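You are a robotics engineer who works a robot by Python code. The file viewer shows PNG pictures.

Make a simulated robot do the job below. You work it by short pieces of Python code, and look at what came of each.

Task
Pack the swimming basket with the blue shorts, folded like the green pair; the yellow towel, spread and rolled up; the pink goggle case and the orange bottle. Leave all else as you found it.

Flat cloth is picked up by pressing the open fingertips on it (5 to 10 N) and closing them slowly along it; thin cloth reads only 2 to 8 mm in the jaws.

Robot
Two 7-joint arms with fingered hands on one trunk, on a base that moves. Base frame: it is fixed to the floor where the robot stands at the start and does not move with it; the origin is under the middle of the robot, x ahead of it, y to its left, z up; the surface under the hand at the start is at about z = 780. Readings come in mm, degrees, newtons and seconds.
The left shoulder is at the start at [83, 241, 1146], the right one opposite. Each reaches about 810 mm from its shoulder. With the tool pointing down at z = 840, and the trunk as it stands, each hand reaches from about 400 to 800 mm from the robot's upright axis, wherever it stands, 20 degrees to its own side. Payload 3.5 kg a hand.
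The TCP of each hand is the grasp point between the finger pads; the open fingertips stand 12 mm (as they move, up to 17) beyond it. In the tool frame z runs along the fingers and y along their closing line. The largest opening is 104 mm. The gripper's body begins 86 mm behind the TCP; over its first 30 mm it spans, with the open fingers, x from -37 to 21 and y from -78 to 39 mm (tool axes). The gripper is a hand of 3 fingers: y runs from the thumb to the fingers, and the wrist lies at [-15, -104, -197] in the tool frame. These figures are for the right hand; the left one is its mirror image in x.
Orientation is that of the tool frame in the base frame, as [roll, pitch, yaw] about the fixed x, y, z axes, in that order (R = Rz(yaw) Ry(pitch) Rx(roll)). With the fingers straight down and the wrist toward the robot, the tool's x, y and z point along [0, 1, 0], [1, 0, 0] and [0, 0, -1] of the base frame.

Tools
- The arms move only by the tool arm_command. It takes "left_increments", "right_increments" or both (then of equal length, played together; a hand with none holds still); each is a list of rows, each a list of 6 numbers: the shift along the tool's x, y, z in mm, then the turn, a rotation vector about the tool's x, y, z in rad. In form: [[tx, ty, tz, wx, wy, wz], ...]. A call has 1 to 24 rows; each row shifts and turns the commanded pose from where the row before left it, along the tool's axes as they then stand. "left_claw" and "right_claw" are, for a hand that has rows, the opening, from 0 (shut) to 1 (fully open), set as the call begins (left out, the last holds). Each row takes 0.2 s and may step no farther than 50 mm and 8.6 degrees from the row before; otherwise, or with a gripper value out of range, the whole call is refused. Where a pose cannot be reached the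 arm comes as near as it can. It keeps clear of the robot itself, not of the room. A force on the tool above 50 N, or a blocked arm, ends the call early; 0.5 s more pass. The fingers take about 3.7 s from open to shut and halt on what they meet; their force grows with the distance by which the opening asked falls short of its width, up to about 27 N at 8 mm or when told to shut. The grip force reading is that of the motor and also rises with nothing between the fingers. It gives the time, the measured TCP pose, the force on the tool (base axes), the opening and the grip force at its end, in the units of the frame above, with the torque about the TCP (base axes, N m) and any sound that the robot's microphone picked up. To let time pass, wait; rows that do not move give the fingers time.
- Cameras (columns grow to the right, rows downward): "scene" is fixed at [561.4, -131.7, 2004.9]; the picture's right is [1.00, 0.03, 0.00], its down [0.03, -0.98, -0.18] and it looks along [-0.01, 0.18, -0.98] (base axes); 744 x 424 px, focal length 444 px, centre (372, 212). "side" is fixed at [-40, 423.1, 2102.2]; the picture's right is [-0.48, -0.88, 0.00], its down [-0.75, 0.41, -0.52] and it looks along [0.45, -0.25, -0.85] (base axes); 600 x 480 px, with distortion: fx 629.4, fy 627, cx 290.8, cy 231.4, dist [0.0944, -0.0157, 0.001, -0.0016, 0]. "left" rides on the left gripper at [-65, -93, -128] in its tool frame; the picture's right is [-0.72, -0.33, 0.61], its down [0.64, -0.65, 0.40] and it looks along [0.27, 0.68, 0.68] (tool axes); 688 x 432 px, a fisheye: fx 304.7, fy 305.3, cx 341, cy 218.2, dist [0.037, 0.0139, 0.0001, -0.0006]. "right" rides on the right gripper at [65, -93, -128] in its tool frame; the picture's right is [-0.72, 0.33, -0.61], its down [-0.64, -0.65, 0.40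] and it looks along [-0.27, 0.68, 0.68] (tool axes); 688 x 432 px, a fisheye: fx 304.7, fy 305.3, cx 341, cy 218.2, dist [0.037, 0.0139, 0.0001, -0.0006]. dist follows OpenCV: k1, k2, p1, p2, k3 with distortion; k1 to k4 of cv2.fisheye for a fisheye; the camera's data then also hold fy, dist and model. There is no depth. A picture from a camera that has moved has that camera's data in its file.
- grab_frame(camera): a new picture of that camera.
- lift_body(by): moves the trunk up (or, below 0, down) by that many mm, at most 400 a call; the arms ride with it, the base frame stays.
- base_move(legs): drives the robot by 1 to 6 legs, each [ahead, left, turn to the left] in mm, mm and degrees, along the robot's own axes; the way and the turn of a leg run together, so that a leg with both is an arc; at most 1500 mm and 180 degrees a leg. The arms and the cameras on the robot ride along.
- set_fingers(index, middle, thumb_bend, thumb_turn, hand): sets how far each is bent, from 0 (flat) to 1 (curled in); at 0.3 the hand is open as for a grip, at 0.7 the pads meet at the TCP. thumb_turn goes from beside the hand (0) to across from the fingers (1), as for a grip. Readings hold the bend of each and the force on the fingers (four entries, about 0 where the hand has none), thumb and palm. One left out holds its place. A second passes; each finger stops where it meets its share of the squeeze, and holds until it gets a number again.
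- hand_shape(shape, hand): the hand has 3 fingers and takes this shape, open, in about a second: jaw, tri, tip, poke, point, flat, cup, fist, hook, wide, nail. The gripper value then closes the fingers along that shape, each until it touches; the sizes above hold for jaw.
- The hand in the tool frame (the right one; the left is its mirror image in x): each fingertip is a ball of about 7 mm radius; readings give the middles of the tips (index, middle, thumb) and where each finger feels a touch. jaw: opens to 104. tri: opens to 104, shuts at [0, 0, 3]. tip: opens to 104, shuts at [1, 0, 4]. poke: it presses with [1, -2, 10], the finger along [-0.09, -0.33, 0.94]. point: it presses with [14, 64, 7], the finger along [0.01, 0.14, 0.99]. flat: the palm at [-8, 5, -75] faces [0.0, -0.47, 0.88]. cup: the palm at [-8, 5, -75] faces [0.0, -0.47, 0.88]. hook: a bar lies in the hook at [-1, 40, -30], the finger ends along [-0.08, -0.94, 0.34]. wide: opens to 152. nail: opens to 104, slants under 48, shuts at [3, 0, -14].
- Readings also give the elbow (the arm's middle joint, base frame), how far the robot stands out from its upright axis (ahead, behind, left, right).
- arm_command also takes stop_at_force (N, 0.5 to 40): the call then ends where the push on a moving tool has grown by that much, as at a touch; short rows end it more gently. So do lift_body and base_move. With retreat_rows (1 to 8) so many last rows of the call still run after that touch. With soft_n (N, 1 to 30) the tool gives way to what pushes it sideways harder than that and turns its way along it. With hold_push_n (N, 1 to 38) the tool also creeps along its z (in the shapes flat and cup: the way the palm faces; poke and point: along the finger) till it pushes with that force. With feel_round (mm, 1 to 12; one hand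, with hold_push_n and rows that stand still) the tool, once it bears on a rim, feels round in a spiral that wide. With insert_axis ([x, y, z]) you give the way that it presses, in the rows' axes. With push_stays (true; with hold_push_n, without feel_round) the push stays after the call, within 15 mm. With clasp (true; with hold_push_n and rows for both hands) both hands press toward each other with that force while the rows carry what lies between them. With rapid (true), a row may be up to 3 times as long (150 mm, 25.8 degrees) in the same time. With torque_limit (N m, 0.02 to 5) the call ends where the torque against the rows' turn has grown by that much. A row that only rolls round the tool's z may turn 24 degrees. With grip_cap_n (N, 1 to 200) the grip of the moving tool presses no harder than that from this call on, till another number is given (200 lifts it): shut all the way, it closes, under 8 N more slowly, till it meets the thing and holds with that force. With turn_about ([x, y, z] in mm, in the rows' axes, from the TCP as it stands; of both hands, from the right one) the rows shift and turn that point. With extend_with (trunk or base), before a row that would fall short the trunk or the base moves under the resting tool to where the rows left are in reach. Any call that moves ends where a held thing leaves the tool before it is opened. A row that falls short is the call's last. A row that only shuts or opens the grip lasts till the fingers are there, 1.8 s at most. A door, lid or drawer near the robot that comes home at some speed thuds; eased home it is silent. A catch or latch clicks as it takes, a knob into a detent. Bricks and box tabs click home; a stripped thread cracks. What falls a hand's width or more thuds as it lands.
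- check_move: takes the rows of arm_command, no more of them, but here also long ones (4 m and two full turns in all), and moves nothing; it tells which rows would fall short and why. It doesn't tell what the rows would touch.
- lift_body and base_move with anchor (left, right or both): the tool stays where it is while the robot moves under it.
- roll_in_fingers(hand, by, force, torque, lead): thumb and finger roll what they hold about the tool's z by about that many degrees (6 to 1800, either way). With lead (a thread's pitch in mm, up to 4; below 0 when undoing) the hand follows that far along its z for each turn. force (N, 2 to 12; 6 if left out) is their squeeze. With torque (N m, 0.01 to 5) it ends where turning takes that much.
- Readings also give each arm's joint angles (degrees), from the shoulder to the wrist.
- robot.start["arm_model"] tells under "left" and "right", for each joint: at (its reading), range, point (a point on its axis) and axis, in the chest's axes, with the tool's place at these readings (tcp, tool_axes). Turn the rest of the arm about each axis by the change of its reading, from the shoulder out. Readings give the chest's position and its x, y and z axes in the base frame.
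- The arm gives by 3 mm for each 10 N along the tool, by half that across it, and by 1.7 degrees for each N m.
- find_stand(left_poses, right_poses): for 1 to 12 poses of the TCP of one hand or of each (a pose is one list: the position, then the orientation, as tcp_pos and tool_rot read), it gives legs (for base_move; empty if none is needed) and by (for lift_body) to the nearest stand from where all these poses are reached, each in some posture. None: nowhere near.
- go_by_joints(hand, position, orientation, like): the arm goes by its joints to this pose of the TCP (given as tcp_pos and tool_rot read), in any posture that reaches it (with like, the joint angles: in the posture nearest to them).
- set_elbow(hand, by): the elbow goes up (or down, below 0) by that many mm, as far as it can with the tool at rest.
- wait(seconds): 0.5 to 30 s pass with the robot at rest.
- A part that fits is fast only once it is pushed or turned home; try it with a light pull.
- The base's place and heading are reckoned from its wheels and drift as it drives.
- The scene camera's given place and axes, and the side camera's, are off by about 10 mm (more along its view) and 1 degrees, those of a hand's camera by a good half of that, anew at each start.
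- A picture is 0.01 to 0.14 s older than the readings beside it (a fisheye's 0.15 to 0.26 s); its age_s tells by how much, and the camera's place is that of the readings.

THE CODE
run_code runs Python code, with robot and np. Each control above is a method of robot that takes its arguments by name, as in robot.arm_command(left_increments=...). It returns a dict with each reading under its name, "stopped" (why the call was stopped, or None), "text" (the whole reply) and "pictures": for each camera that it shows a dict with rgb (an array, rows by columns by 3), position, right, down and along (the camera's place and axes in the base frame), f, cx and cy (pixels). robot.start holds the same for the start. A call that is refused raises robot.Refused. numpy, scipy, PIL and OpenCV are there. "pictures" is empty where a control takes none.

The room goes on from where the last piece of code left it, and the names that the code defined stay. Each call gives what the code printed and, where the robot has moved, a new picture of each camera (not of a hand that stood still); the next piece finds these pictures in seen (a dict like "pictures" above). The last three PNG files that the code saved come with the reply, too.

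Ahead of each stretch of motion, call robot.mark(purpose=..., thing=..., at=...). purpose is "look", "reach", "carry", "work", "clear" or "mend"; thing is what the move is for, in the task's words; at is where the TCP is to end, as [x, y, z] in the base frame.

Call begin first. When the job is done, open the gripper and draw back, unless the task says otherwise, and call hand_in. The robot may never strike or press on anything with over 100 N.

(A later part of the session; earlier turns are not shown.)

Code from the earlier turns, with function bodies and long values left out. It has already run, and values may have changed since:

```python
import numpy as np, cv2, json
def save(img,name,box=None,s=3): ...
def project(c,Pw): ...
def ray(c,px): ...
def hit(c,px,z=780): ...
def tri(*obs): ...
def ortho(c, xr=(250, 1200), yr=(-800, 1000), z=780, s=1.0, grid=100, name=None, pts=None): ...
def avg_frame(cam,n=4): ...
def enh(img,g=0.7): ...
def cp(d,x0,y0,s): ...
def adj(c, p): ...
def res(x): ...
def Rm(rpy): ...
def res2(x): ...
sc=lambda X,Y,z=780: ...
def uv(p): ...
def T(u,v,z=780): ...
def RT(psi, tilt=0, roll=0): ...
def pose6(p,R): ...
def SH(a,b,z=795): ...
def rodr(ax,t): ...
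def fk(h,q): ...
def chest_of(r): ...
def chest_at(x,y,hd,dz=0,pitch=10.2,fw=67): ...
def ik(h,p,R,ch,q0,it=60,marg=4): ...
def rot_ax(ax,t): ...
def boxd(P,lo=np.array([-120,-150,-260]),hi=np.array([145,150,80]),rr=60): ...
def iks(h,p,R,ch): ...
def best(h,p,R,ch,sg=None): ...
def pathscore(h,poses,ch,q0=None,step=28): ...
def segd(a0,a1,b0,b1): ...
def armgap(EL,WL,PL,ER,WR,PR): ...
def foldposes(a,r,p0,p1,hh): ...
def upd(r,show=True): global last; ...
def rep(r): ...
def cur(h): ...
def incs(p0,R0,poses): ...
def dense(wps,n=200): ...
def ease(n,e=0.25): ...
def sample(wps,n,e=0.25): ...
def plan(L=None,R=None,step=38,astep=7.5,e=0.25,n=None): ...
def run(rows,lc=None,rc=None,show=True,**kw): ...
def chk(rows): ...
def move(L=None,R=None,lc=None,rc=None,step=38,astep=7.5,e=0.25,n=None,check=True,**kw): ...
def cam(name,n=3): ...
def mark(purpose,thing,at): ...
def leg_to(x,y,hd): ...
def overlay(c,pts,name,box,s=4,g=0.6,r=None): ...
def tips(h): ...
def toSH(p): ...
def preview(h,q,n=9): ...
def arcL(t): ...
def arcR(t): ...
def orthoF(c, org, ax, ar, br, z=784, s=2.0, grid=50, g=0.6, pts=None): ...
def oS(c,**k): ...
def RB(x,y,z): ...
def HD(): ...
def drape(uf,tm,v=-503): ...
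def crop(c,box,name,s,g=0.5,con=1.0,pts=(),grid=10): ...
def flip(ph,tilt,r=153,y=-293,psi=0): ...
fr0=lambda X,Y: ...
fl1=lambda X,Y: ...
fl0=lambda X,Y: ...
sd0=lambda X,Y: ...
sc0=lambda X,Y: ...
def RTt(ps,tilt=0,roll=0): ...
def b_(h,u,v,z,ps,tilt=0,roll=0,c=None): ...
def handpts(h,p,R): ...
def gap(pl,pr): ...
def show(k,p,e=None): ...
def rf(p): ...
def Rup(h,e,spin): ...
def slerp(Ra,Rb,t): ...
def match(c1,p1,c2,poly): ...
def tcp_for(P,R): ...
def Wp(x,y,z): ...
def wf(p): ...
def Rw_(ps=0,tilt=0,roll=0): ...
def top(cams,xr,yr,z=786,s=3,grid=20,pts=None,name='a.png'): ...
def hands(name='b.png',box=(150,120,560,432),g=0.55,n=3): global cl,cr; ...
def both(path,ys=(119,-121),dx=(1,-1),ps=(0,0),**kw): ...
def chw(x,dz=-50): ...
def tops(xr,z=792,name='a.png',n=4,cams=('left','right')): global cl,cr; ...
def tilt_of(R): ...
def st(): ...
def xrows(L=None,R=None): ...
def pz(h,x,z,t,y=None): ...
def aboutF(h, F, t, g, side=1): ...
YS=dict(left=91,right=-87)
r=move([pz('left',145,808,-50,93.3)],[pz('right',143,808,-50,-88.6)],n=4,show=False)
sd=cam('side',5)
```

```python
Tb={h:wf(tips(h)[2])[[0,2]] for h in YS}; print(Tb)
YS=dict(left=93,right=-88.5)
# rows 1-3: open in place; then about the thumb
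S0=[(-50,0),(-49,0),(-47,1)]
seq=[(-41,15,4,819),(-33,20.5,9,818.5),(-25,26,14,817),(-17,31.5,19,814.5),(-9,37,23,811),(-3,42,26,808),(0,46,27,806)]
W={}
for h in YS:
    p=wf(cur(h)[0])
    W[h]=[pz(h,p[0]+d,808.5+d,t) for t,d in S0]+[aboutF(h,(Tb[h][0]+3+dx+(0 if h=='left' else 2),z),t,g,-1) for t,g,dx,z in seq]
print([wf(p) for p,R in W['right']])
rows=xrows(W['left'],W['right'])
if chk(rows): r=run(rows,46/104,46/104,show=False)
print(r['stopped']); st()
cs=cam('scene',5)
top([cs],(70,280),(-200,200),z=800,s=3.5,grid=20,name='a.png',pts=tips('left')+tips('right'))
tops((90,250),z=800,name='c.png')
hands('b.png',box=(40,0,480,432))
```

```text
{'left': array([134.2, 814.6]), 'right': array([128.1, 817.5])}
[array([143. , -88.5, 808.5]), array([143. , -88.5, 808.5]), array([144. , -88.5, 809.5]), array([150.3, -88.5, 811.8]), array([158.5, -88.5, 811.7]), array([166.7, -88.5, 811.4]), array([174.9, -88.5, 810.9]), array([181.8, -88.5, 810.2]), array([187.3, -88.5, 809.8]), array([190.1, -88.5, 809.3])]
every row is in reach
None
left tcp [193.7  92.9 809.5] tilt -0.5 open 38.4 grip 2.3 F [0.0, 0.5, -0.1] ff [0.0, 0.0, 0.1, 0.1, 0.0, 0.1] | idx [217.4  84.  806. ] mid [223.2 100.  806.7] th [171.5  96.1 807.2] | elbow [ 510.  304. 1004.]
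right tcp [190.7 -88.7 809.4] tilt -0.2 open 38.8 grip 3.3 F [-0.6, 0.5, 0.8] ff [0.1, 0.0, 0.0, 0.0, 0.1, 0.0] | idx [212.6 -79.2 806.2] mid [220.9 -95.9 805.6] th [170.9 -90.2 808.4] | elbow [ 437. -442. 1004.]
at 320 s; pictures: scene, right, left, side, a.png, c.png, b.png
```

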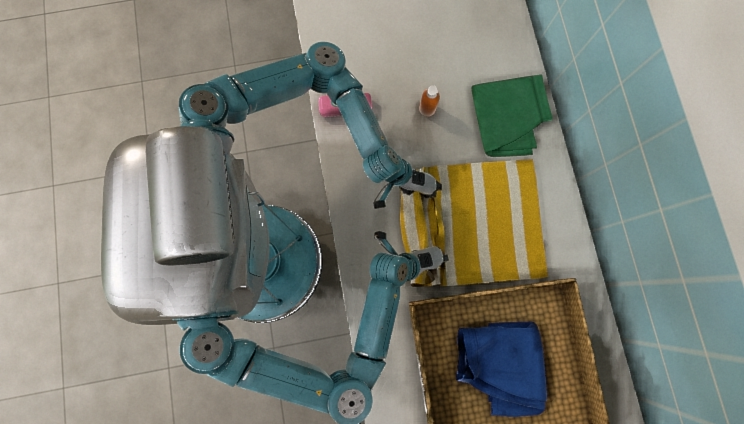

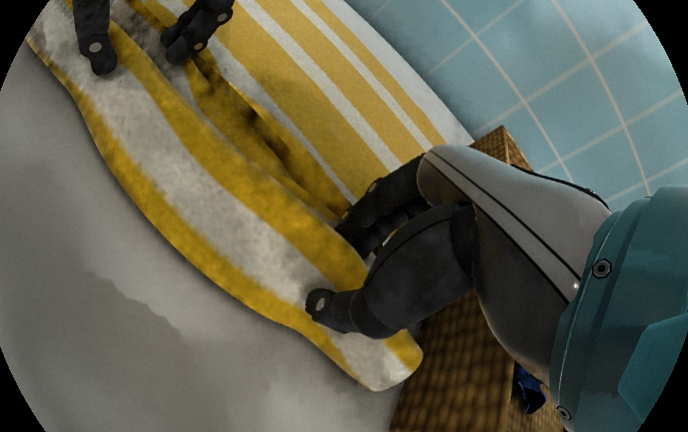

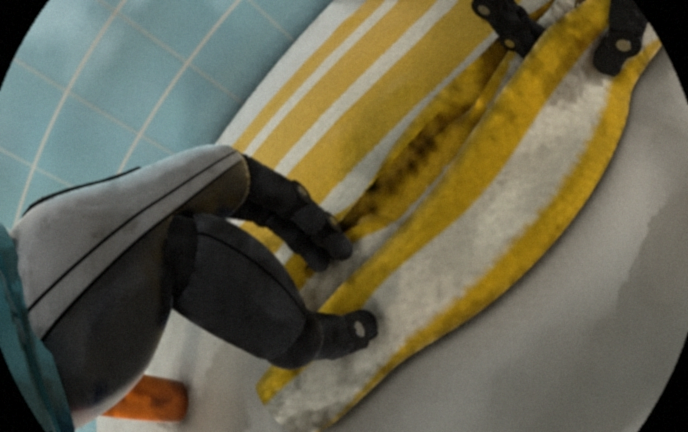

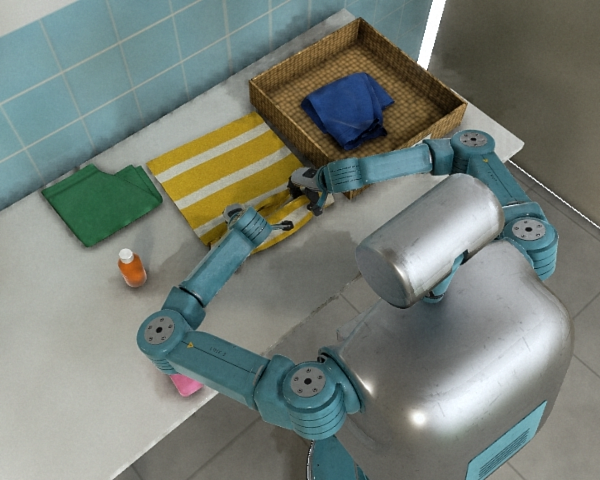

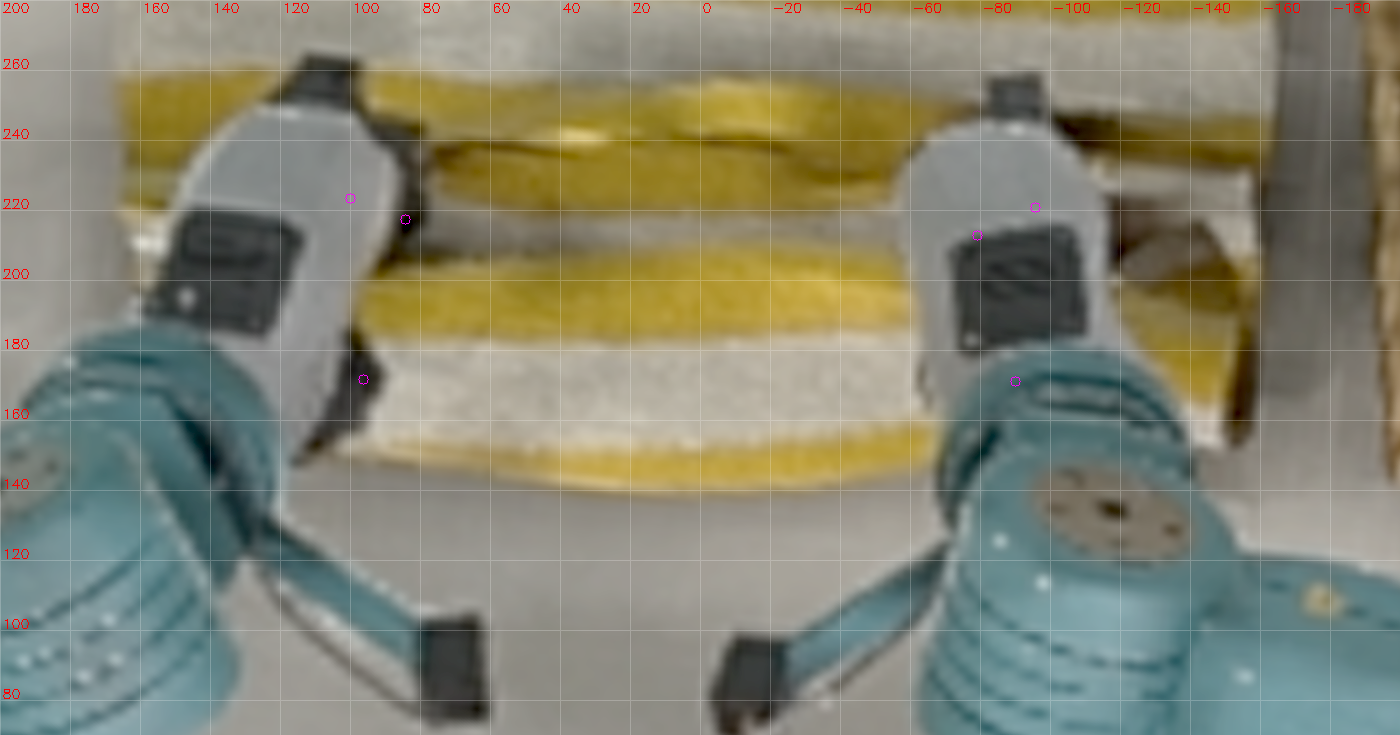

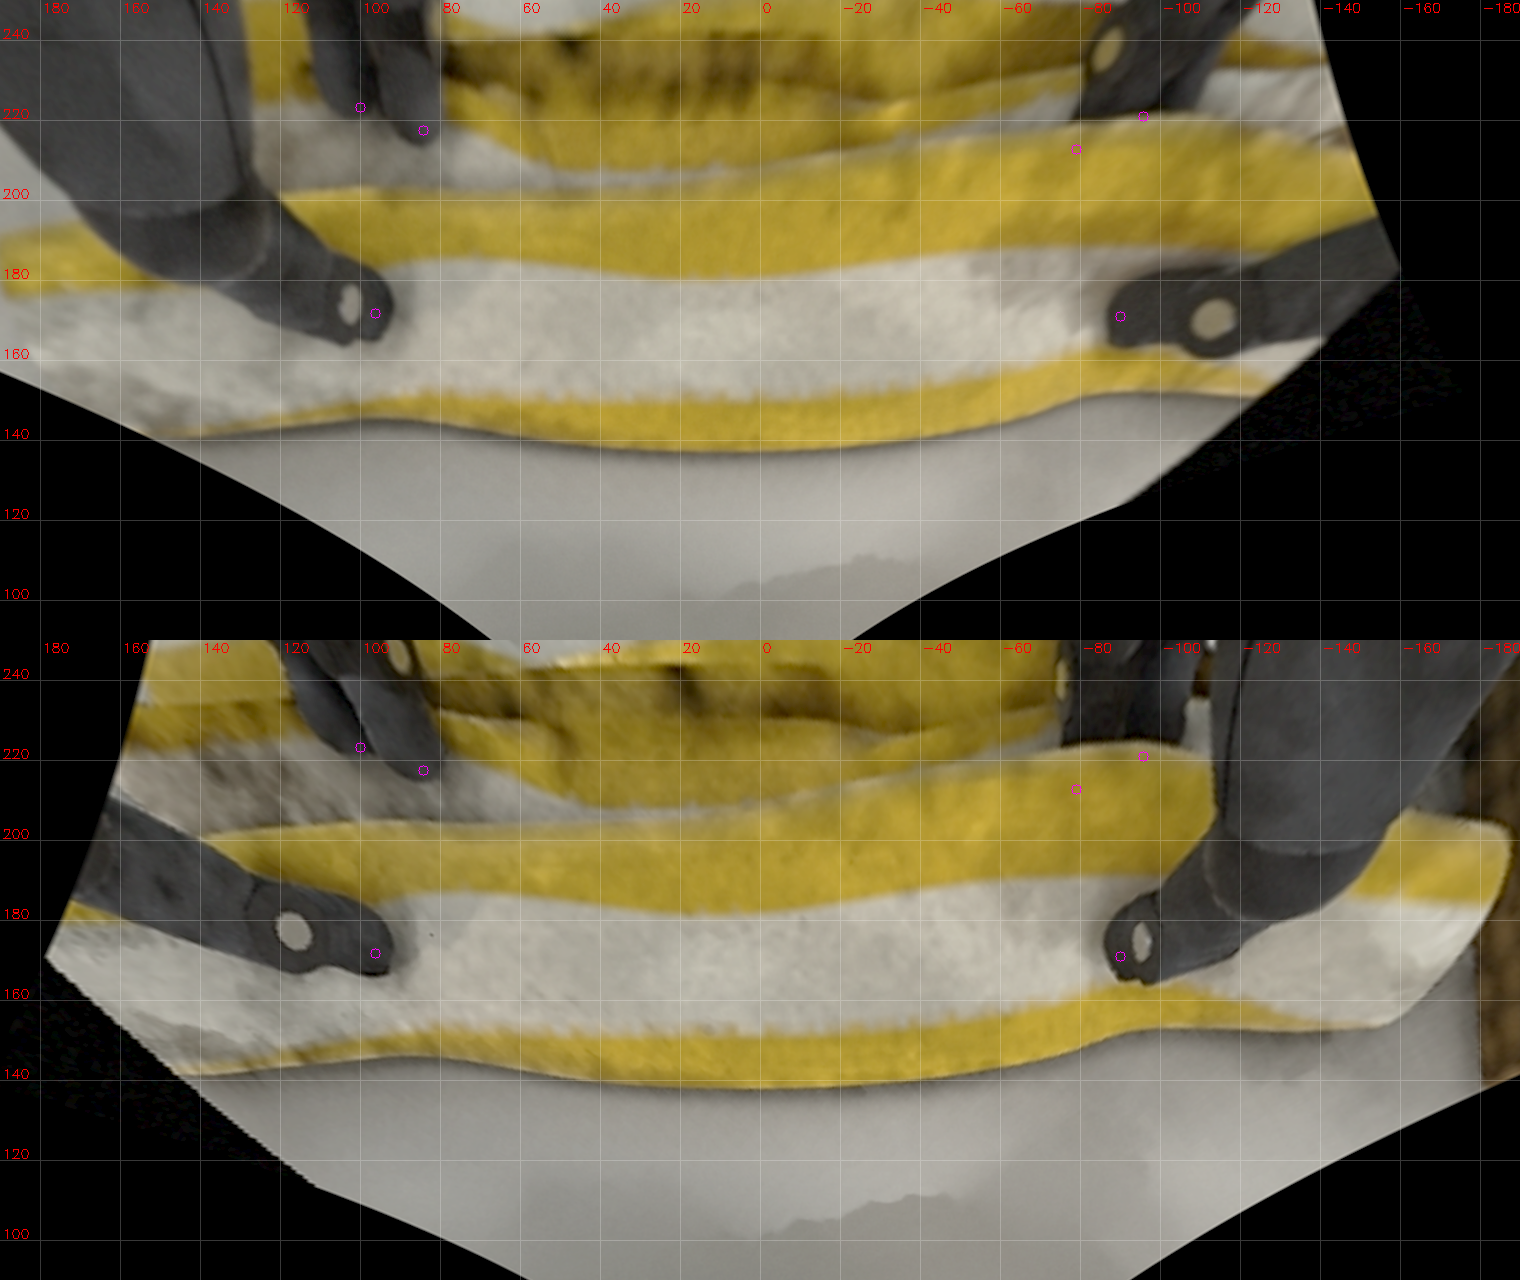

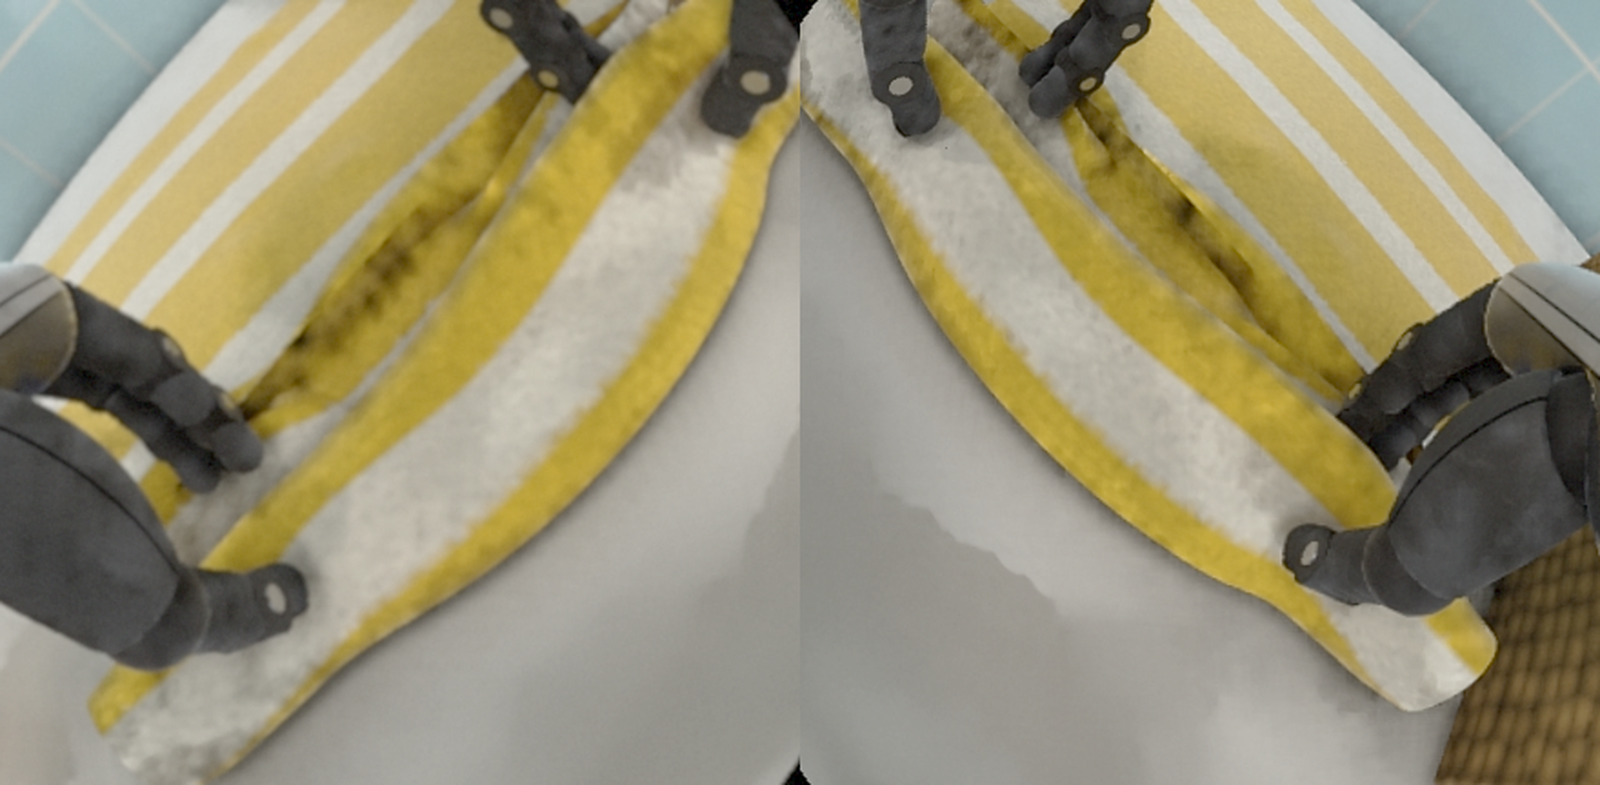

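```python
mark('reach','yellow towel',Wp(150,91,800))
YS=dict(left=91,right=-87)
W={h:[pz(h,x0+2,826,0),pz(h,x0-14,842,5),aboutF(h,(xf+2,838),9,46)] for h,x0,xf in(('left',194,180),('right',193,185))}
r=move(W['left'],W['right'],n=7,show=False)
print(r['stopped']); st()
cs=cam('scene',5); sd=cam('side',5)
top([cs],(100,300),(-200,200),z=800,s=3.5,grid=20,name='a.png',pts=tips('left')+tips('right'))
tops((100,280),z=800,name='c.png')
crop(sd,(180,150,360,290),'b.png',7,g=0.7)
```

```text
every row is in reach
None
left tcp [151.5  91.5 837.4] tilt 9.0 open 44.7 grip 0.1 F [-0.2, 1.0, 0.3] ff [0.0, 0.0, 0.0, 0.0, 0.0, 0.0] | idx [180.1  81.3 838.6] mid [183.   98.4 837.5] th [122.1  95.7 829.7] | elbow [ 497.  328. 1002.]
right tcp [156.2 -87.3 836.7] tilt 8.9 open 46.6 grip 0.1 F [-1.1, -0.1, 0.9] ff [0.1, 0.0, 0.1, 0.0, 0.1, 0.1] | idx [185.8 -77.5 837.7] mid [187.  -93.6 837.2] th [126.  -91.4 829.8] | elbow [ 422. -461.  999.]
at 322 s; pictures: scene, right, left, side, a.png, c.png, b.png
```

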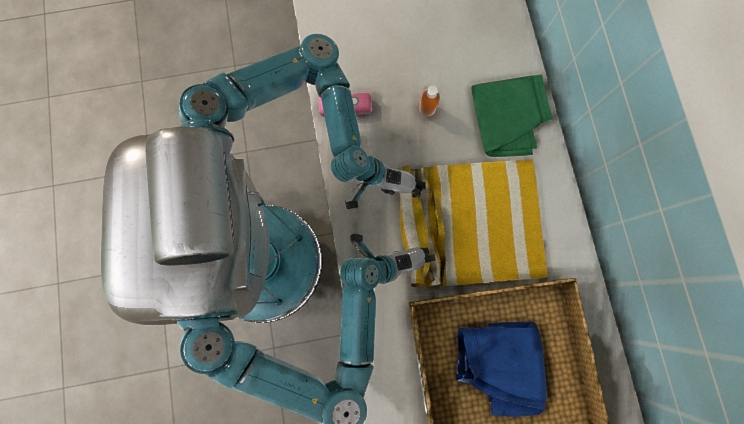

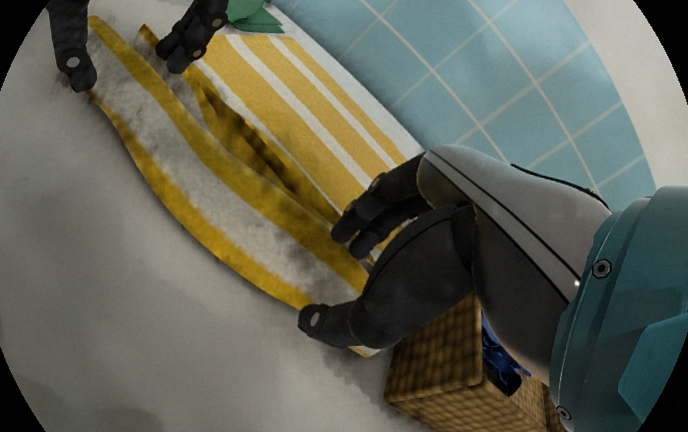

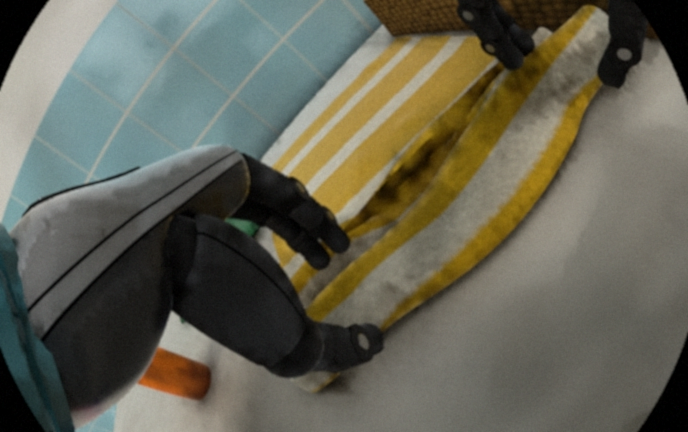

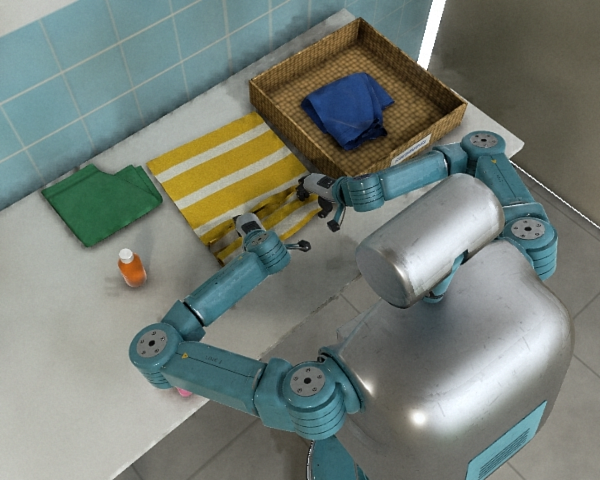

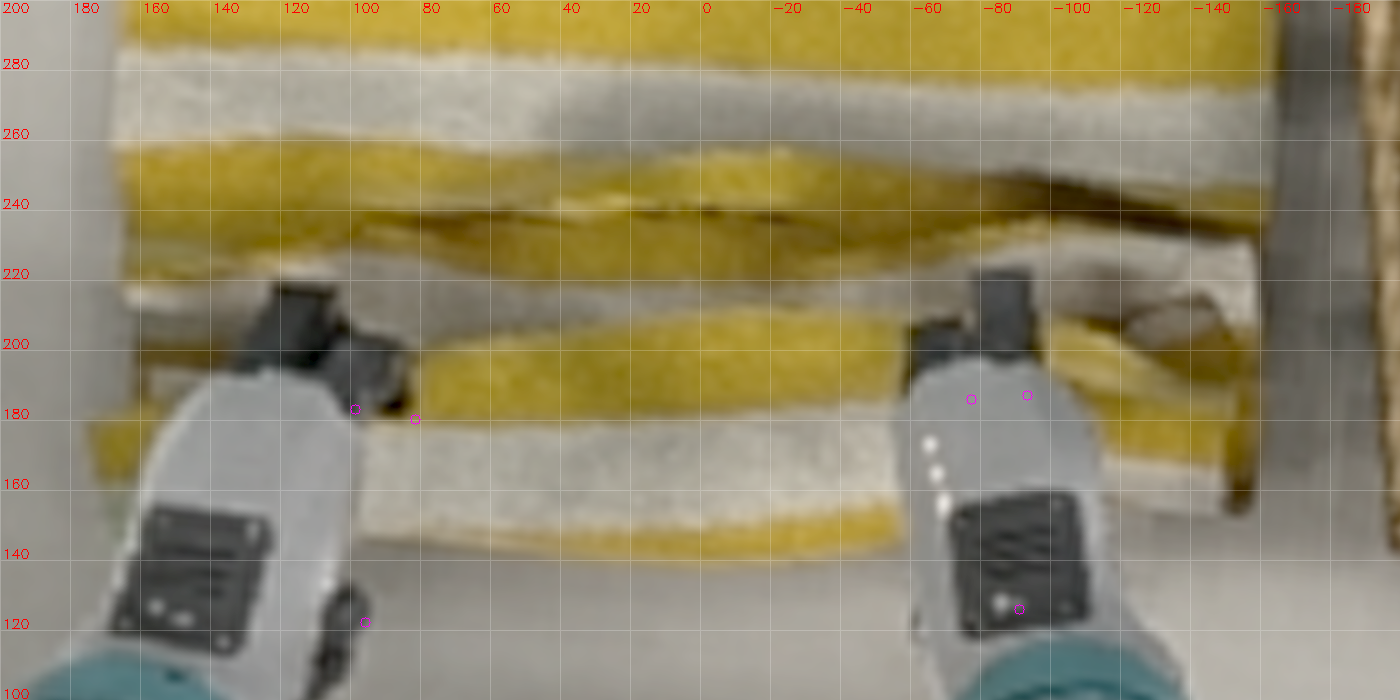

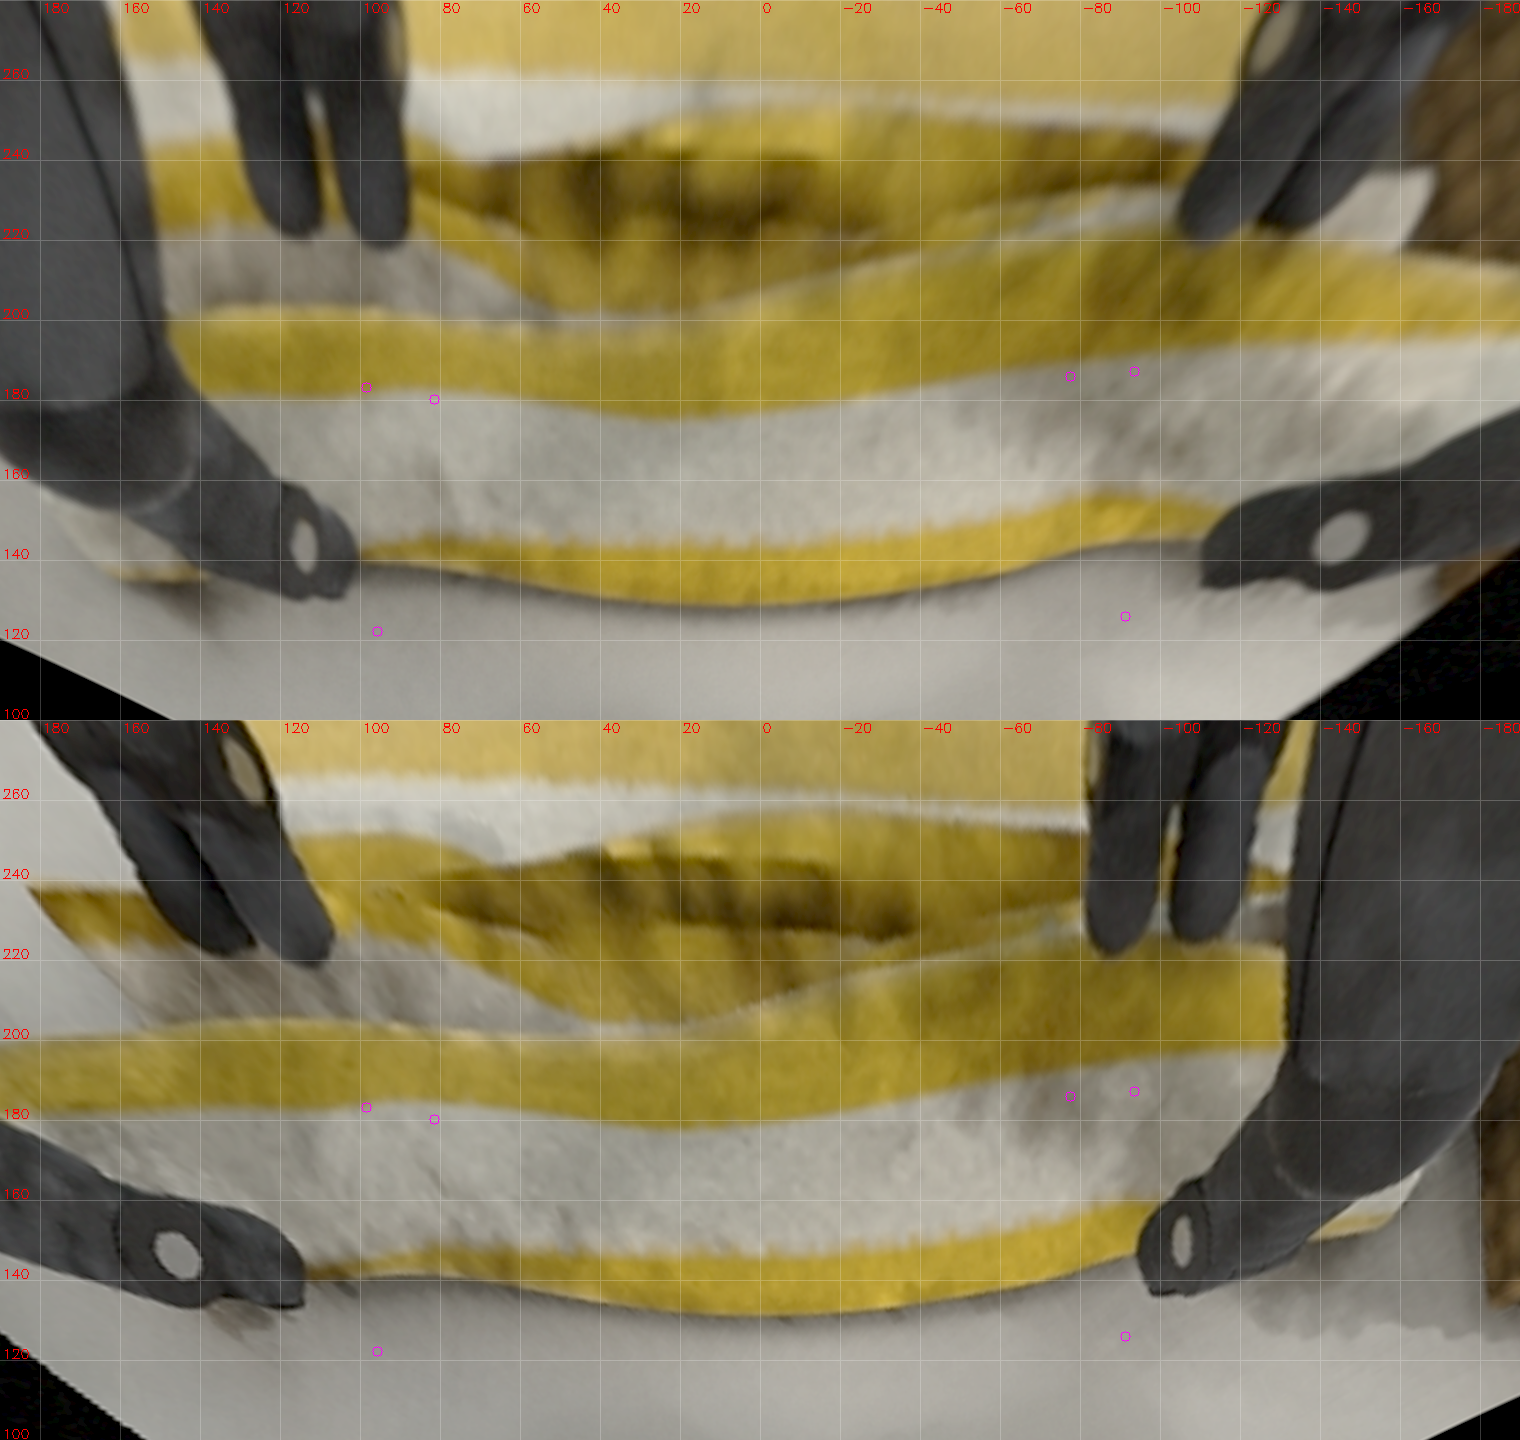

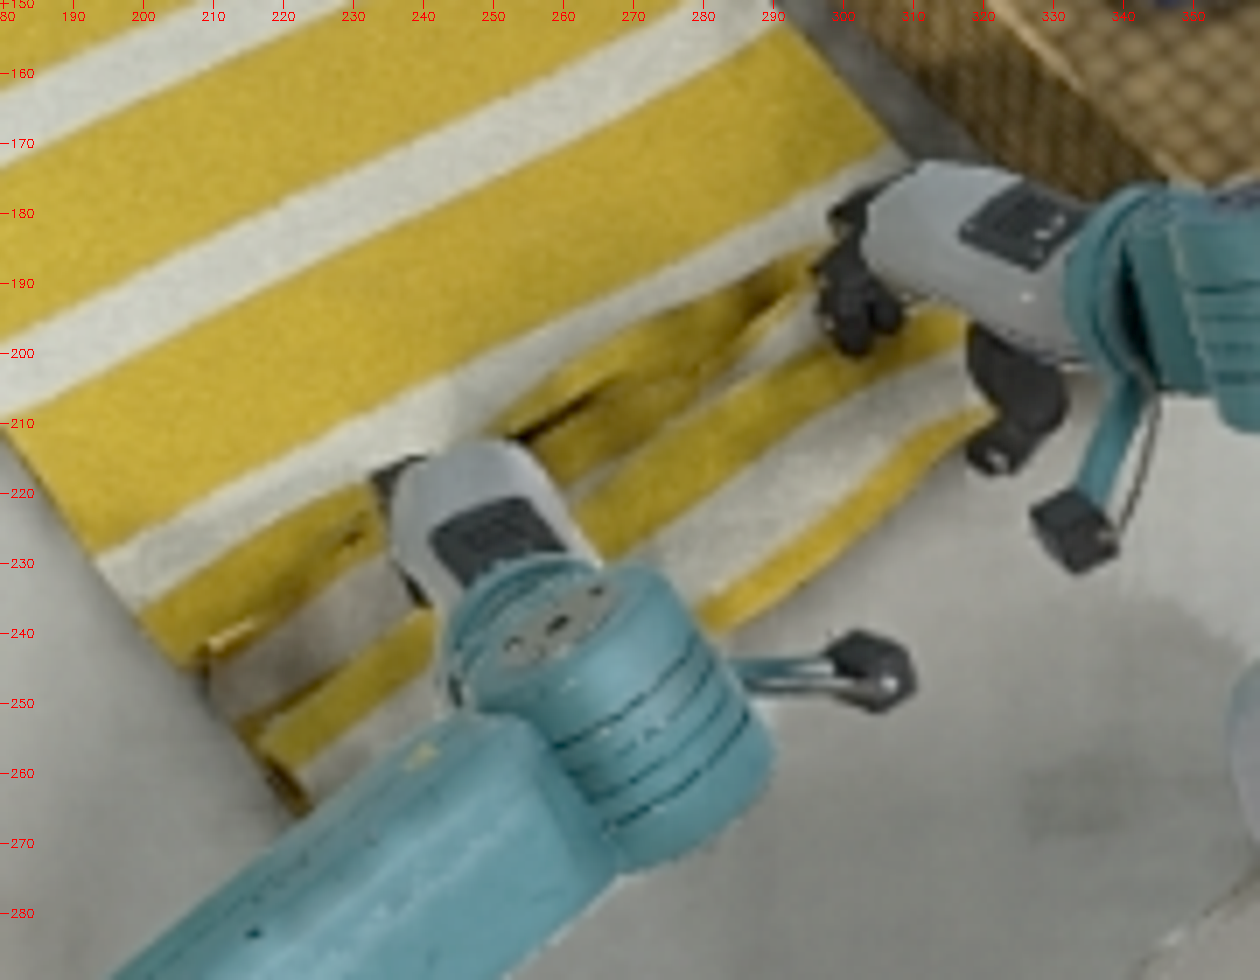

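```python
def rear_pinch(xf,zf,g0=46,cap=10,dz_rows=4,push=(3,)):
    # descend with the fingers on top of the roll at xf, thumb on the table; then close with the fingers still, thumb wedging under and rising
    def tl(z,g): return float(np.degrees(np.arcsin((z-791+0.9)/(g+14.6))))
    W={h:[aboutF(h,(xf[h],zf),tl(zf,g0),g0)] for h in YS}
    r=move(W['left'],W['right'],n=dz_rows,show=False)
    st()
    return r
xf=dict(left=177,right=183)
r=rear_pinch(xf,799.5,n:=46)
hands('b.png',box=(40,0,480,432))
tops((100,280),z=795,name='c.png')
```

```text
every row is in reach
left tcp [147.3  90.7 800.2] tilt 9.3 open 44.9 grip 0.1 F [-1.4, 1.2, 4.7] ff [0.0, 0.0, 0.0, 0.0, 0.0, 0.0] | idx [176.   80.5 801.5] mid [178.9  97.6 800.5] th [118.   94.9 792.3] | elbow [491. 328. 985.]
right tcp [152.6 -86.7 799.3] tilt 8.9 open 46.8 grip 0.1 F [-1.1, 0.9, 2.4] ff [0.0, 0.1, 0.0, 0.0, 0.0, 0.0] | idx [182.3 -76.8 800.2] mid [183.5 -92.9 799.9] th [122.4 -90.9 792.4] | elbow [ 416. -458.  984.]
at 324 s; pictures: scene, right, left, side, b.png, c.png
```

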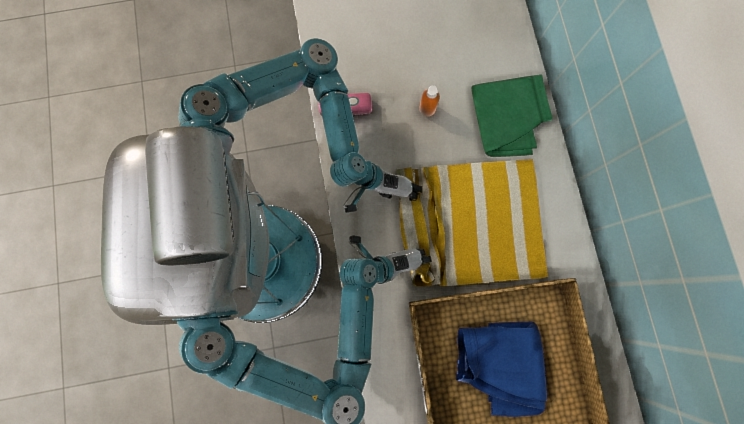

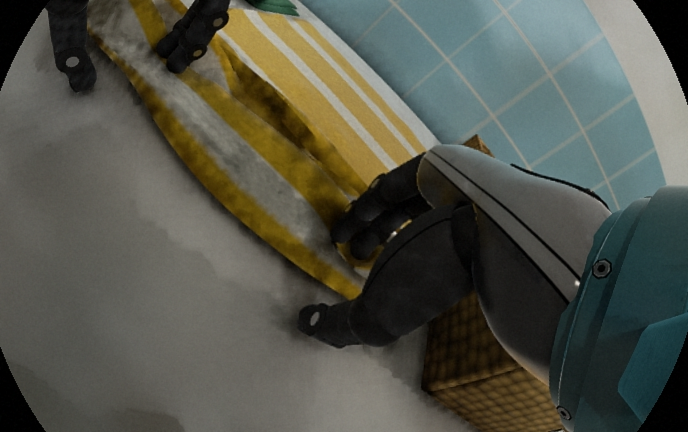

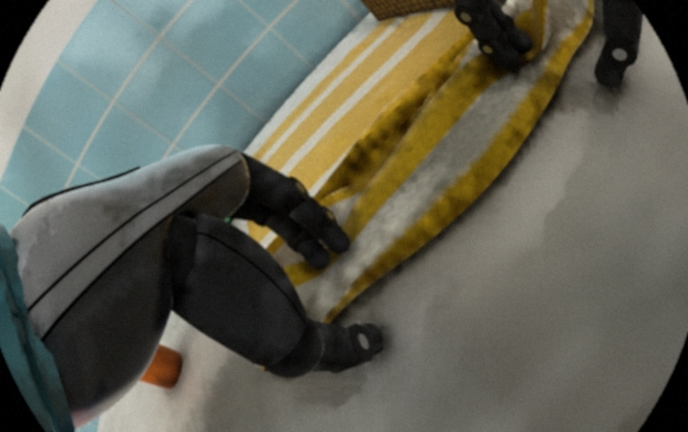

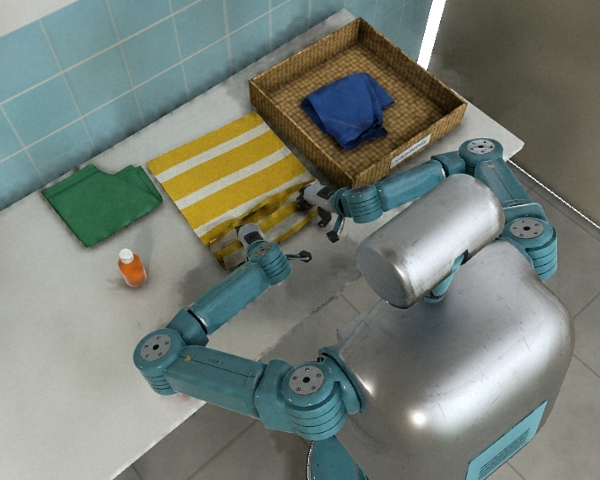

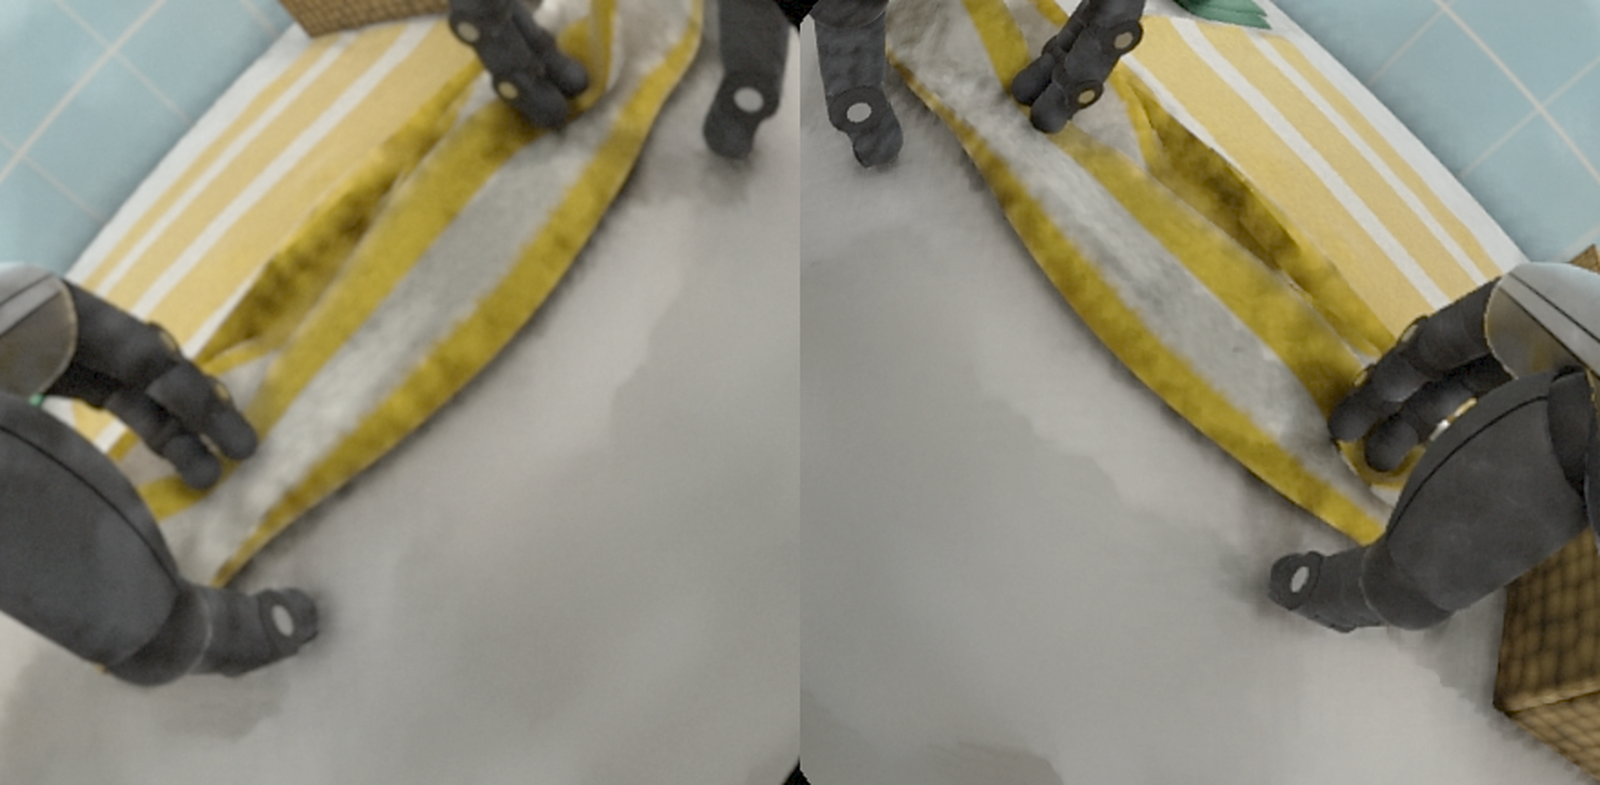

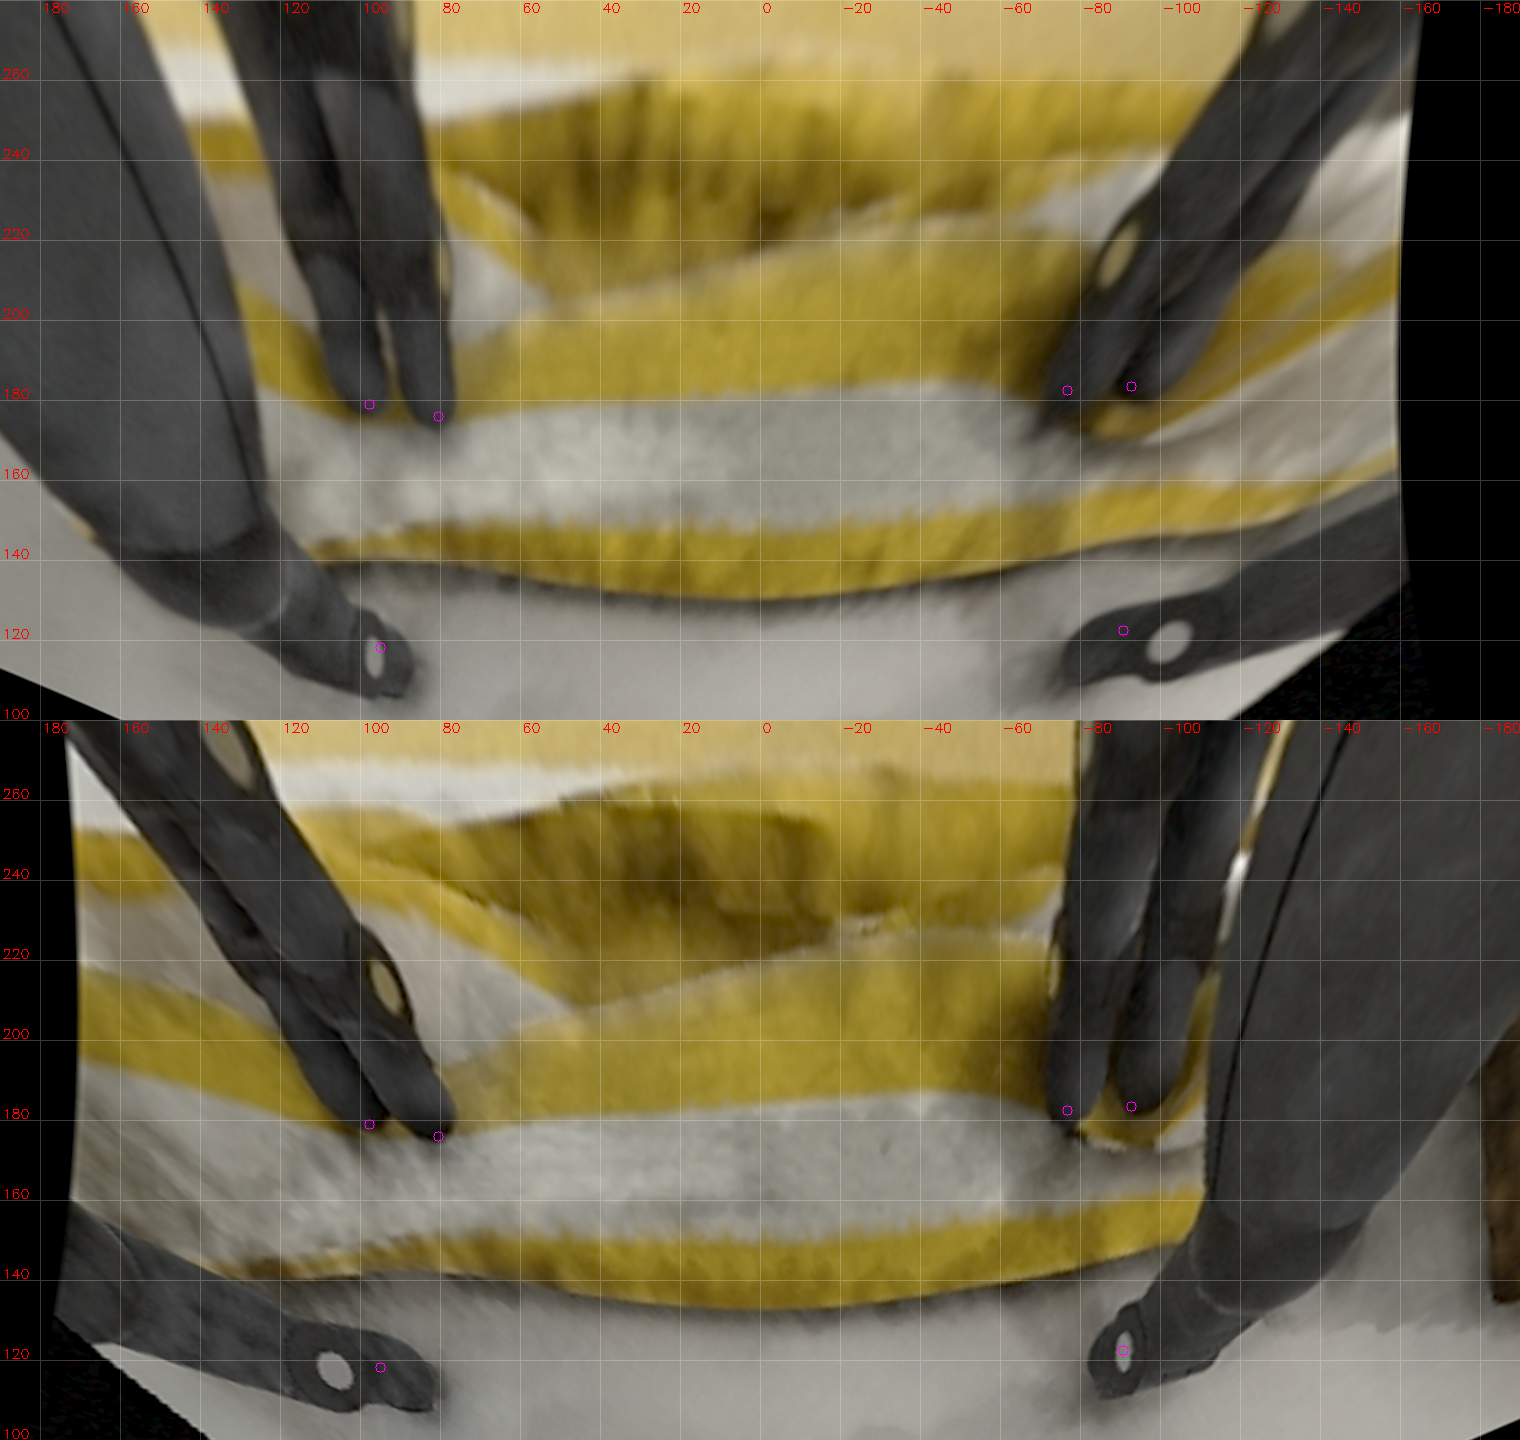

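```python
def close_pinch(g0,zf,pull,cap=10,glow=17,gend=8,nend=3,tend=-18):
    F={h:wf((tips(h)[0]+tips(h)[1])/2)[[0,2]] for h in YS}
    def tl(z,g): return float(np.degrees(np.arcsin((z-791+0.9)/(g+14.6))))
    seq=[]; g=g0; 
    while g-5.6>=glow-2:
        g-=5.6; seq.append((g,tl(zf,g)))
    n1=len(seq); t=seq[-1][1]
    while t>tend:
        g=max(g-5.6,gend); t=max(t-8.3,tend); seq.append((g,t))
    seq+=[seq[-1]]*nend
    W={h:[aboutF(h,(F[h][0]-pull*min(1,(i+1)/n1),F[h][1]+(zf-F[h][1])*min(1,(i+1)/3)),t,g) for i,(g,t) in enumerate(seq)] for h in YS}
    rows=xrows(W['left'],W['right'])
    mark('work','yellow towel',W['left'][-1][0])
    r=None
    if chk(rows): r=run(rows,0,0,show=False,grip_cap_n=cap); print(r['stopped'])
    st(); return r
r=close_pinch(46,800.5,20)
hands('b.png',box=(40,0,480,432))
tops((90,270),z=800,name='c.png')
```

```text
every row is in reach
None
left tcp [148.2  90.5 806.9] tilt -18.2 open 0.9 grip 10.0 F [0.3, -1.0, 1.8] ff [0.1, 0.1, 0.0, 0.1, 0.0, 0.0] | idx [148.4  83.2 801.6] mid [155.6 100.6 801.5] th [133.9  92.  807.3] | elbow [ 519.  287. 1013.]
right tcp [154.1 -87.  808.7] tilt -17.8 open 0.0 grip 9.8 F [-0.6, 1.5, 0.6] ff [0.0, 0.0, 0.0, 0.1, 0.1, 0.1] | idx [153.4 -81.5 804.6] mid [157.3 -97.8 804.1] th [140.5 -89.5 808.5] | elbow [ 451. -424. 1012.]
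at 327 s; pictures: scene, right, left, side, b.png, c.png
```

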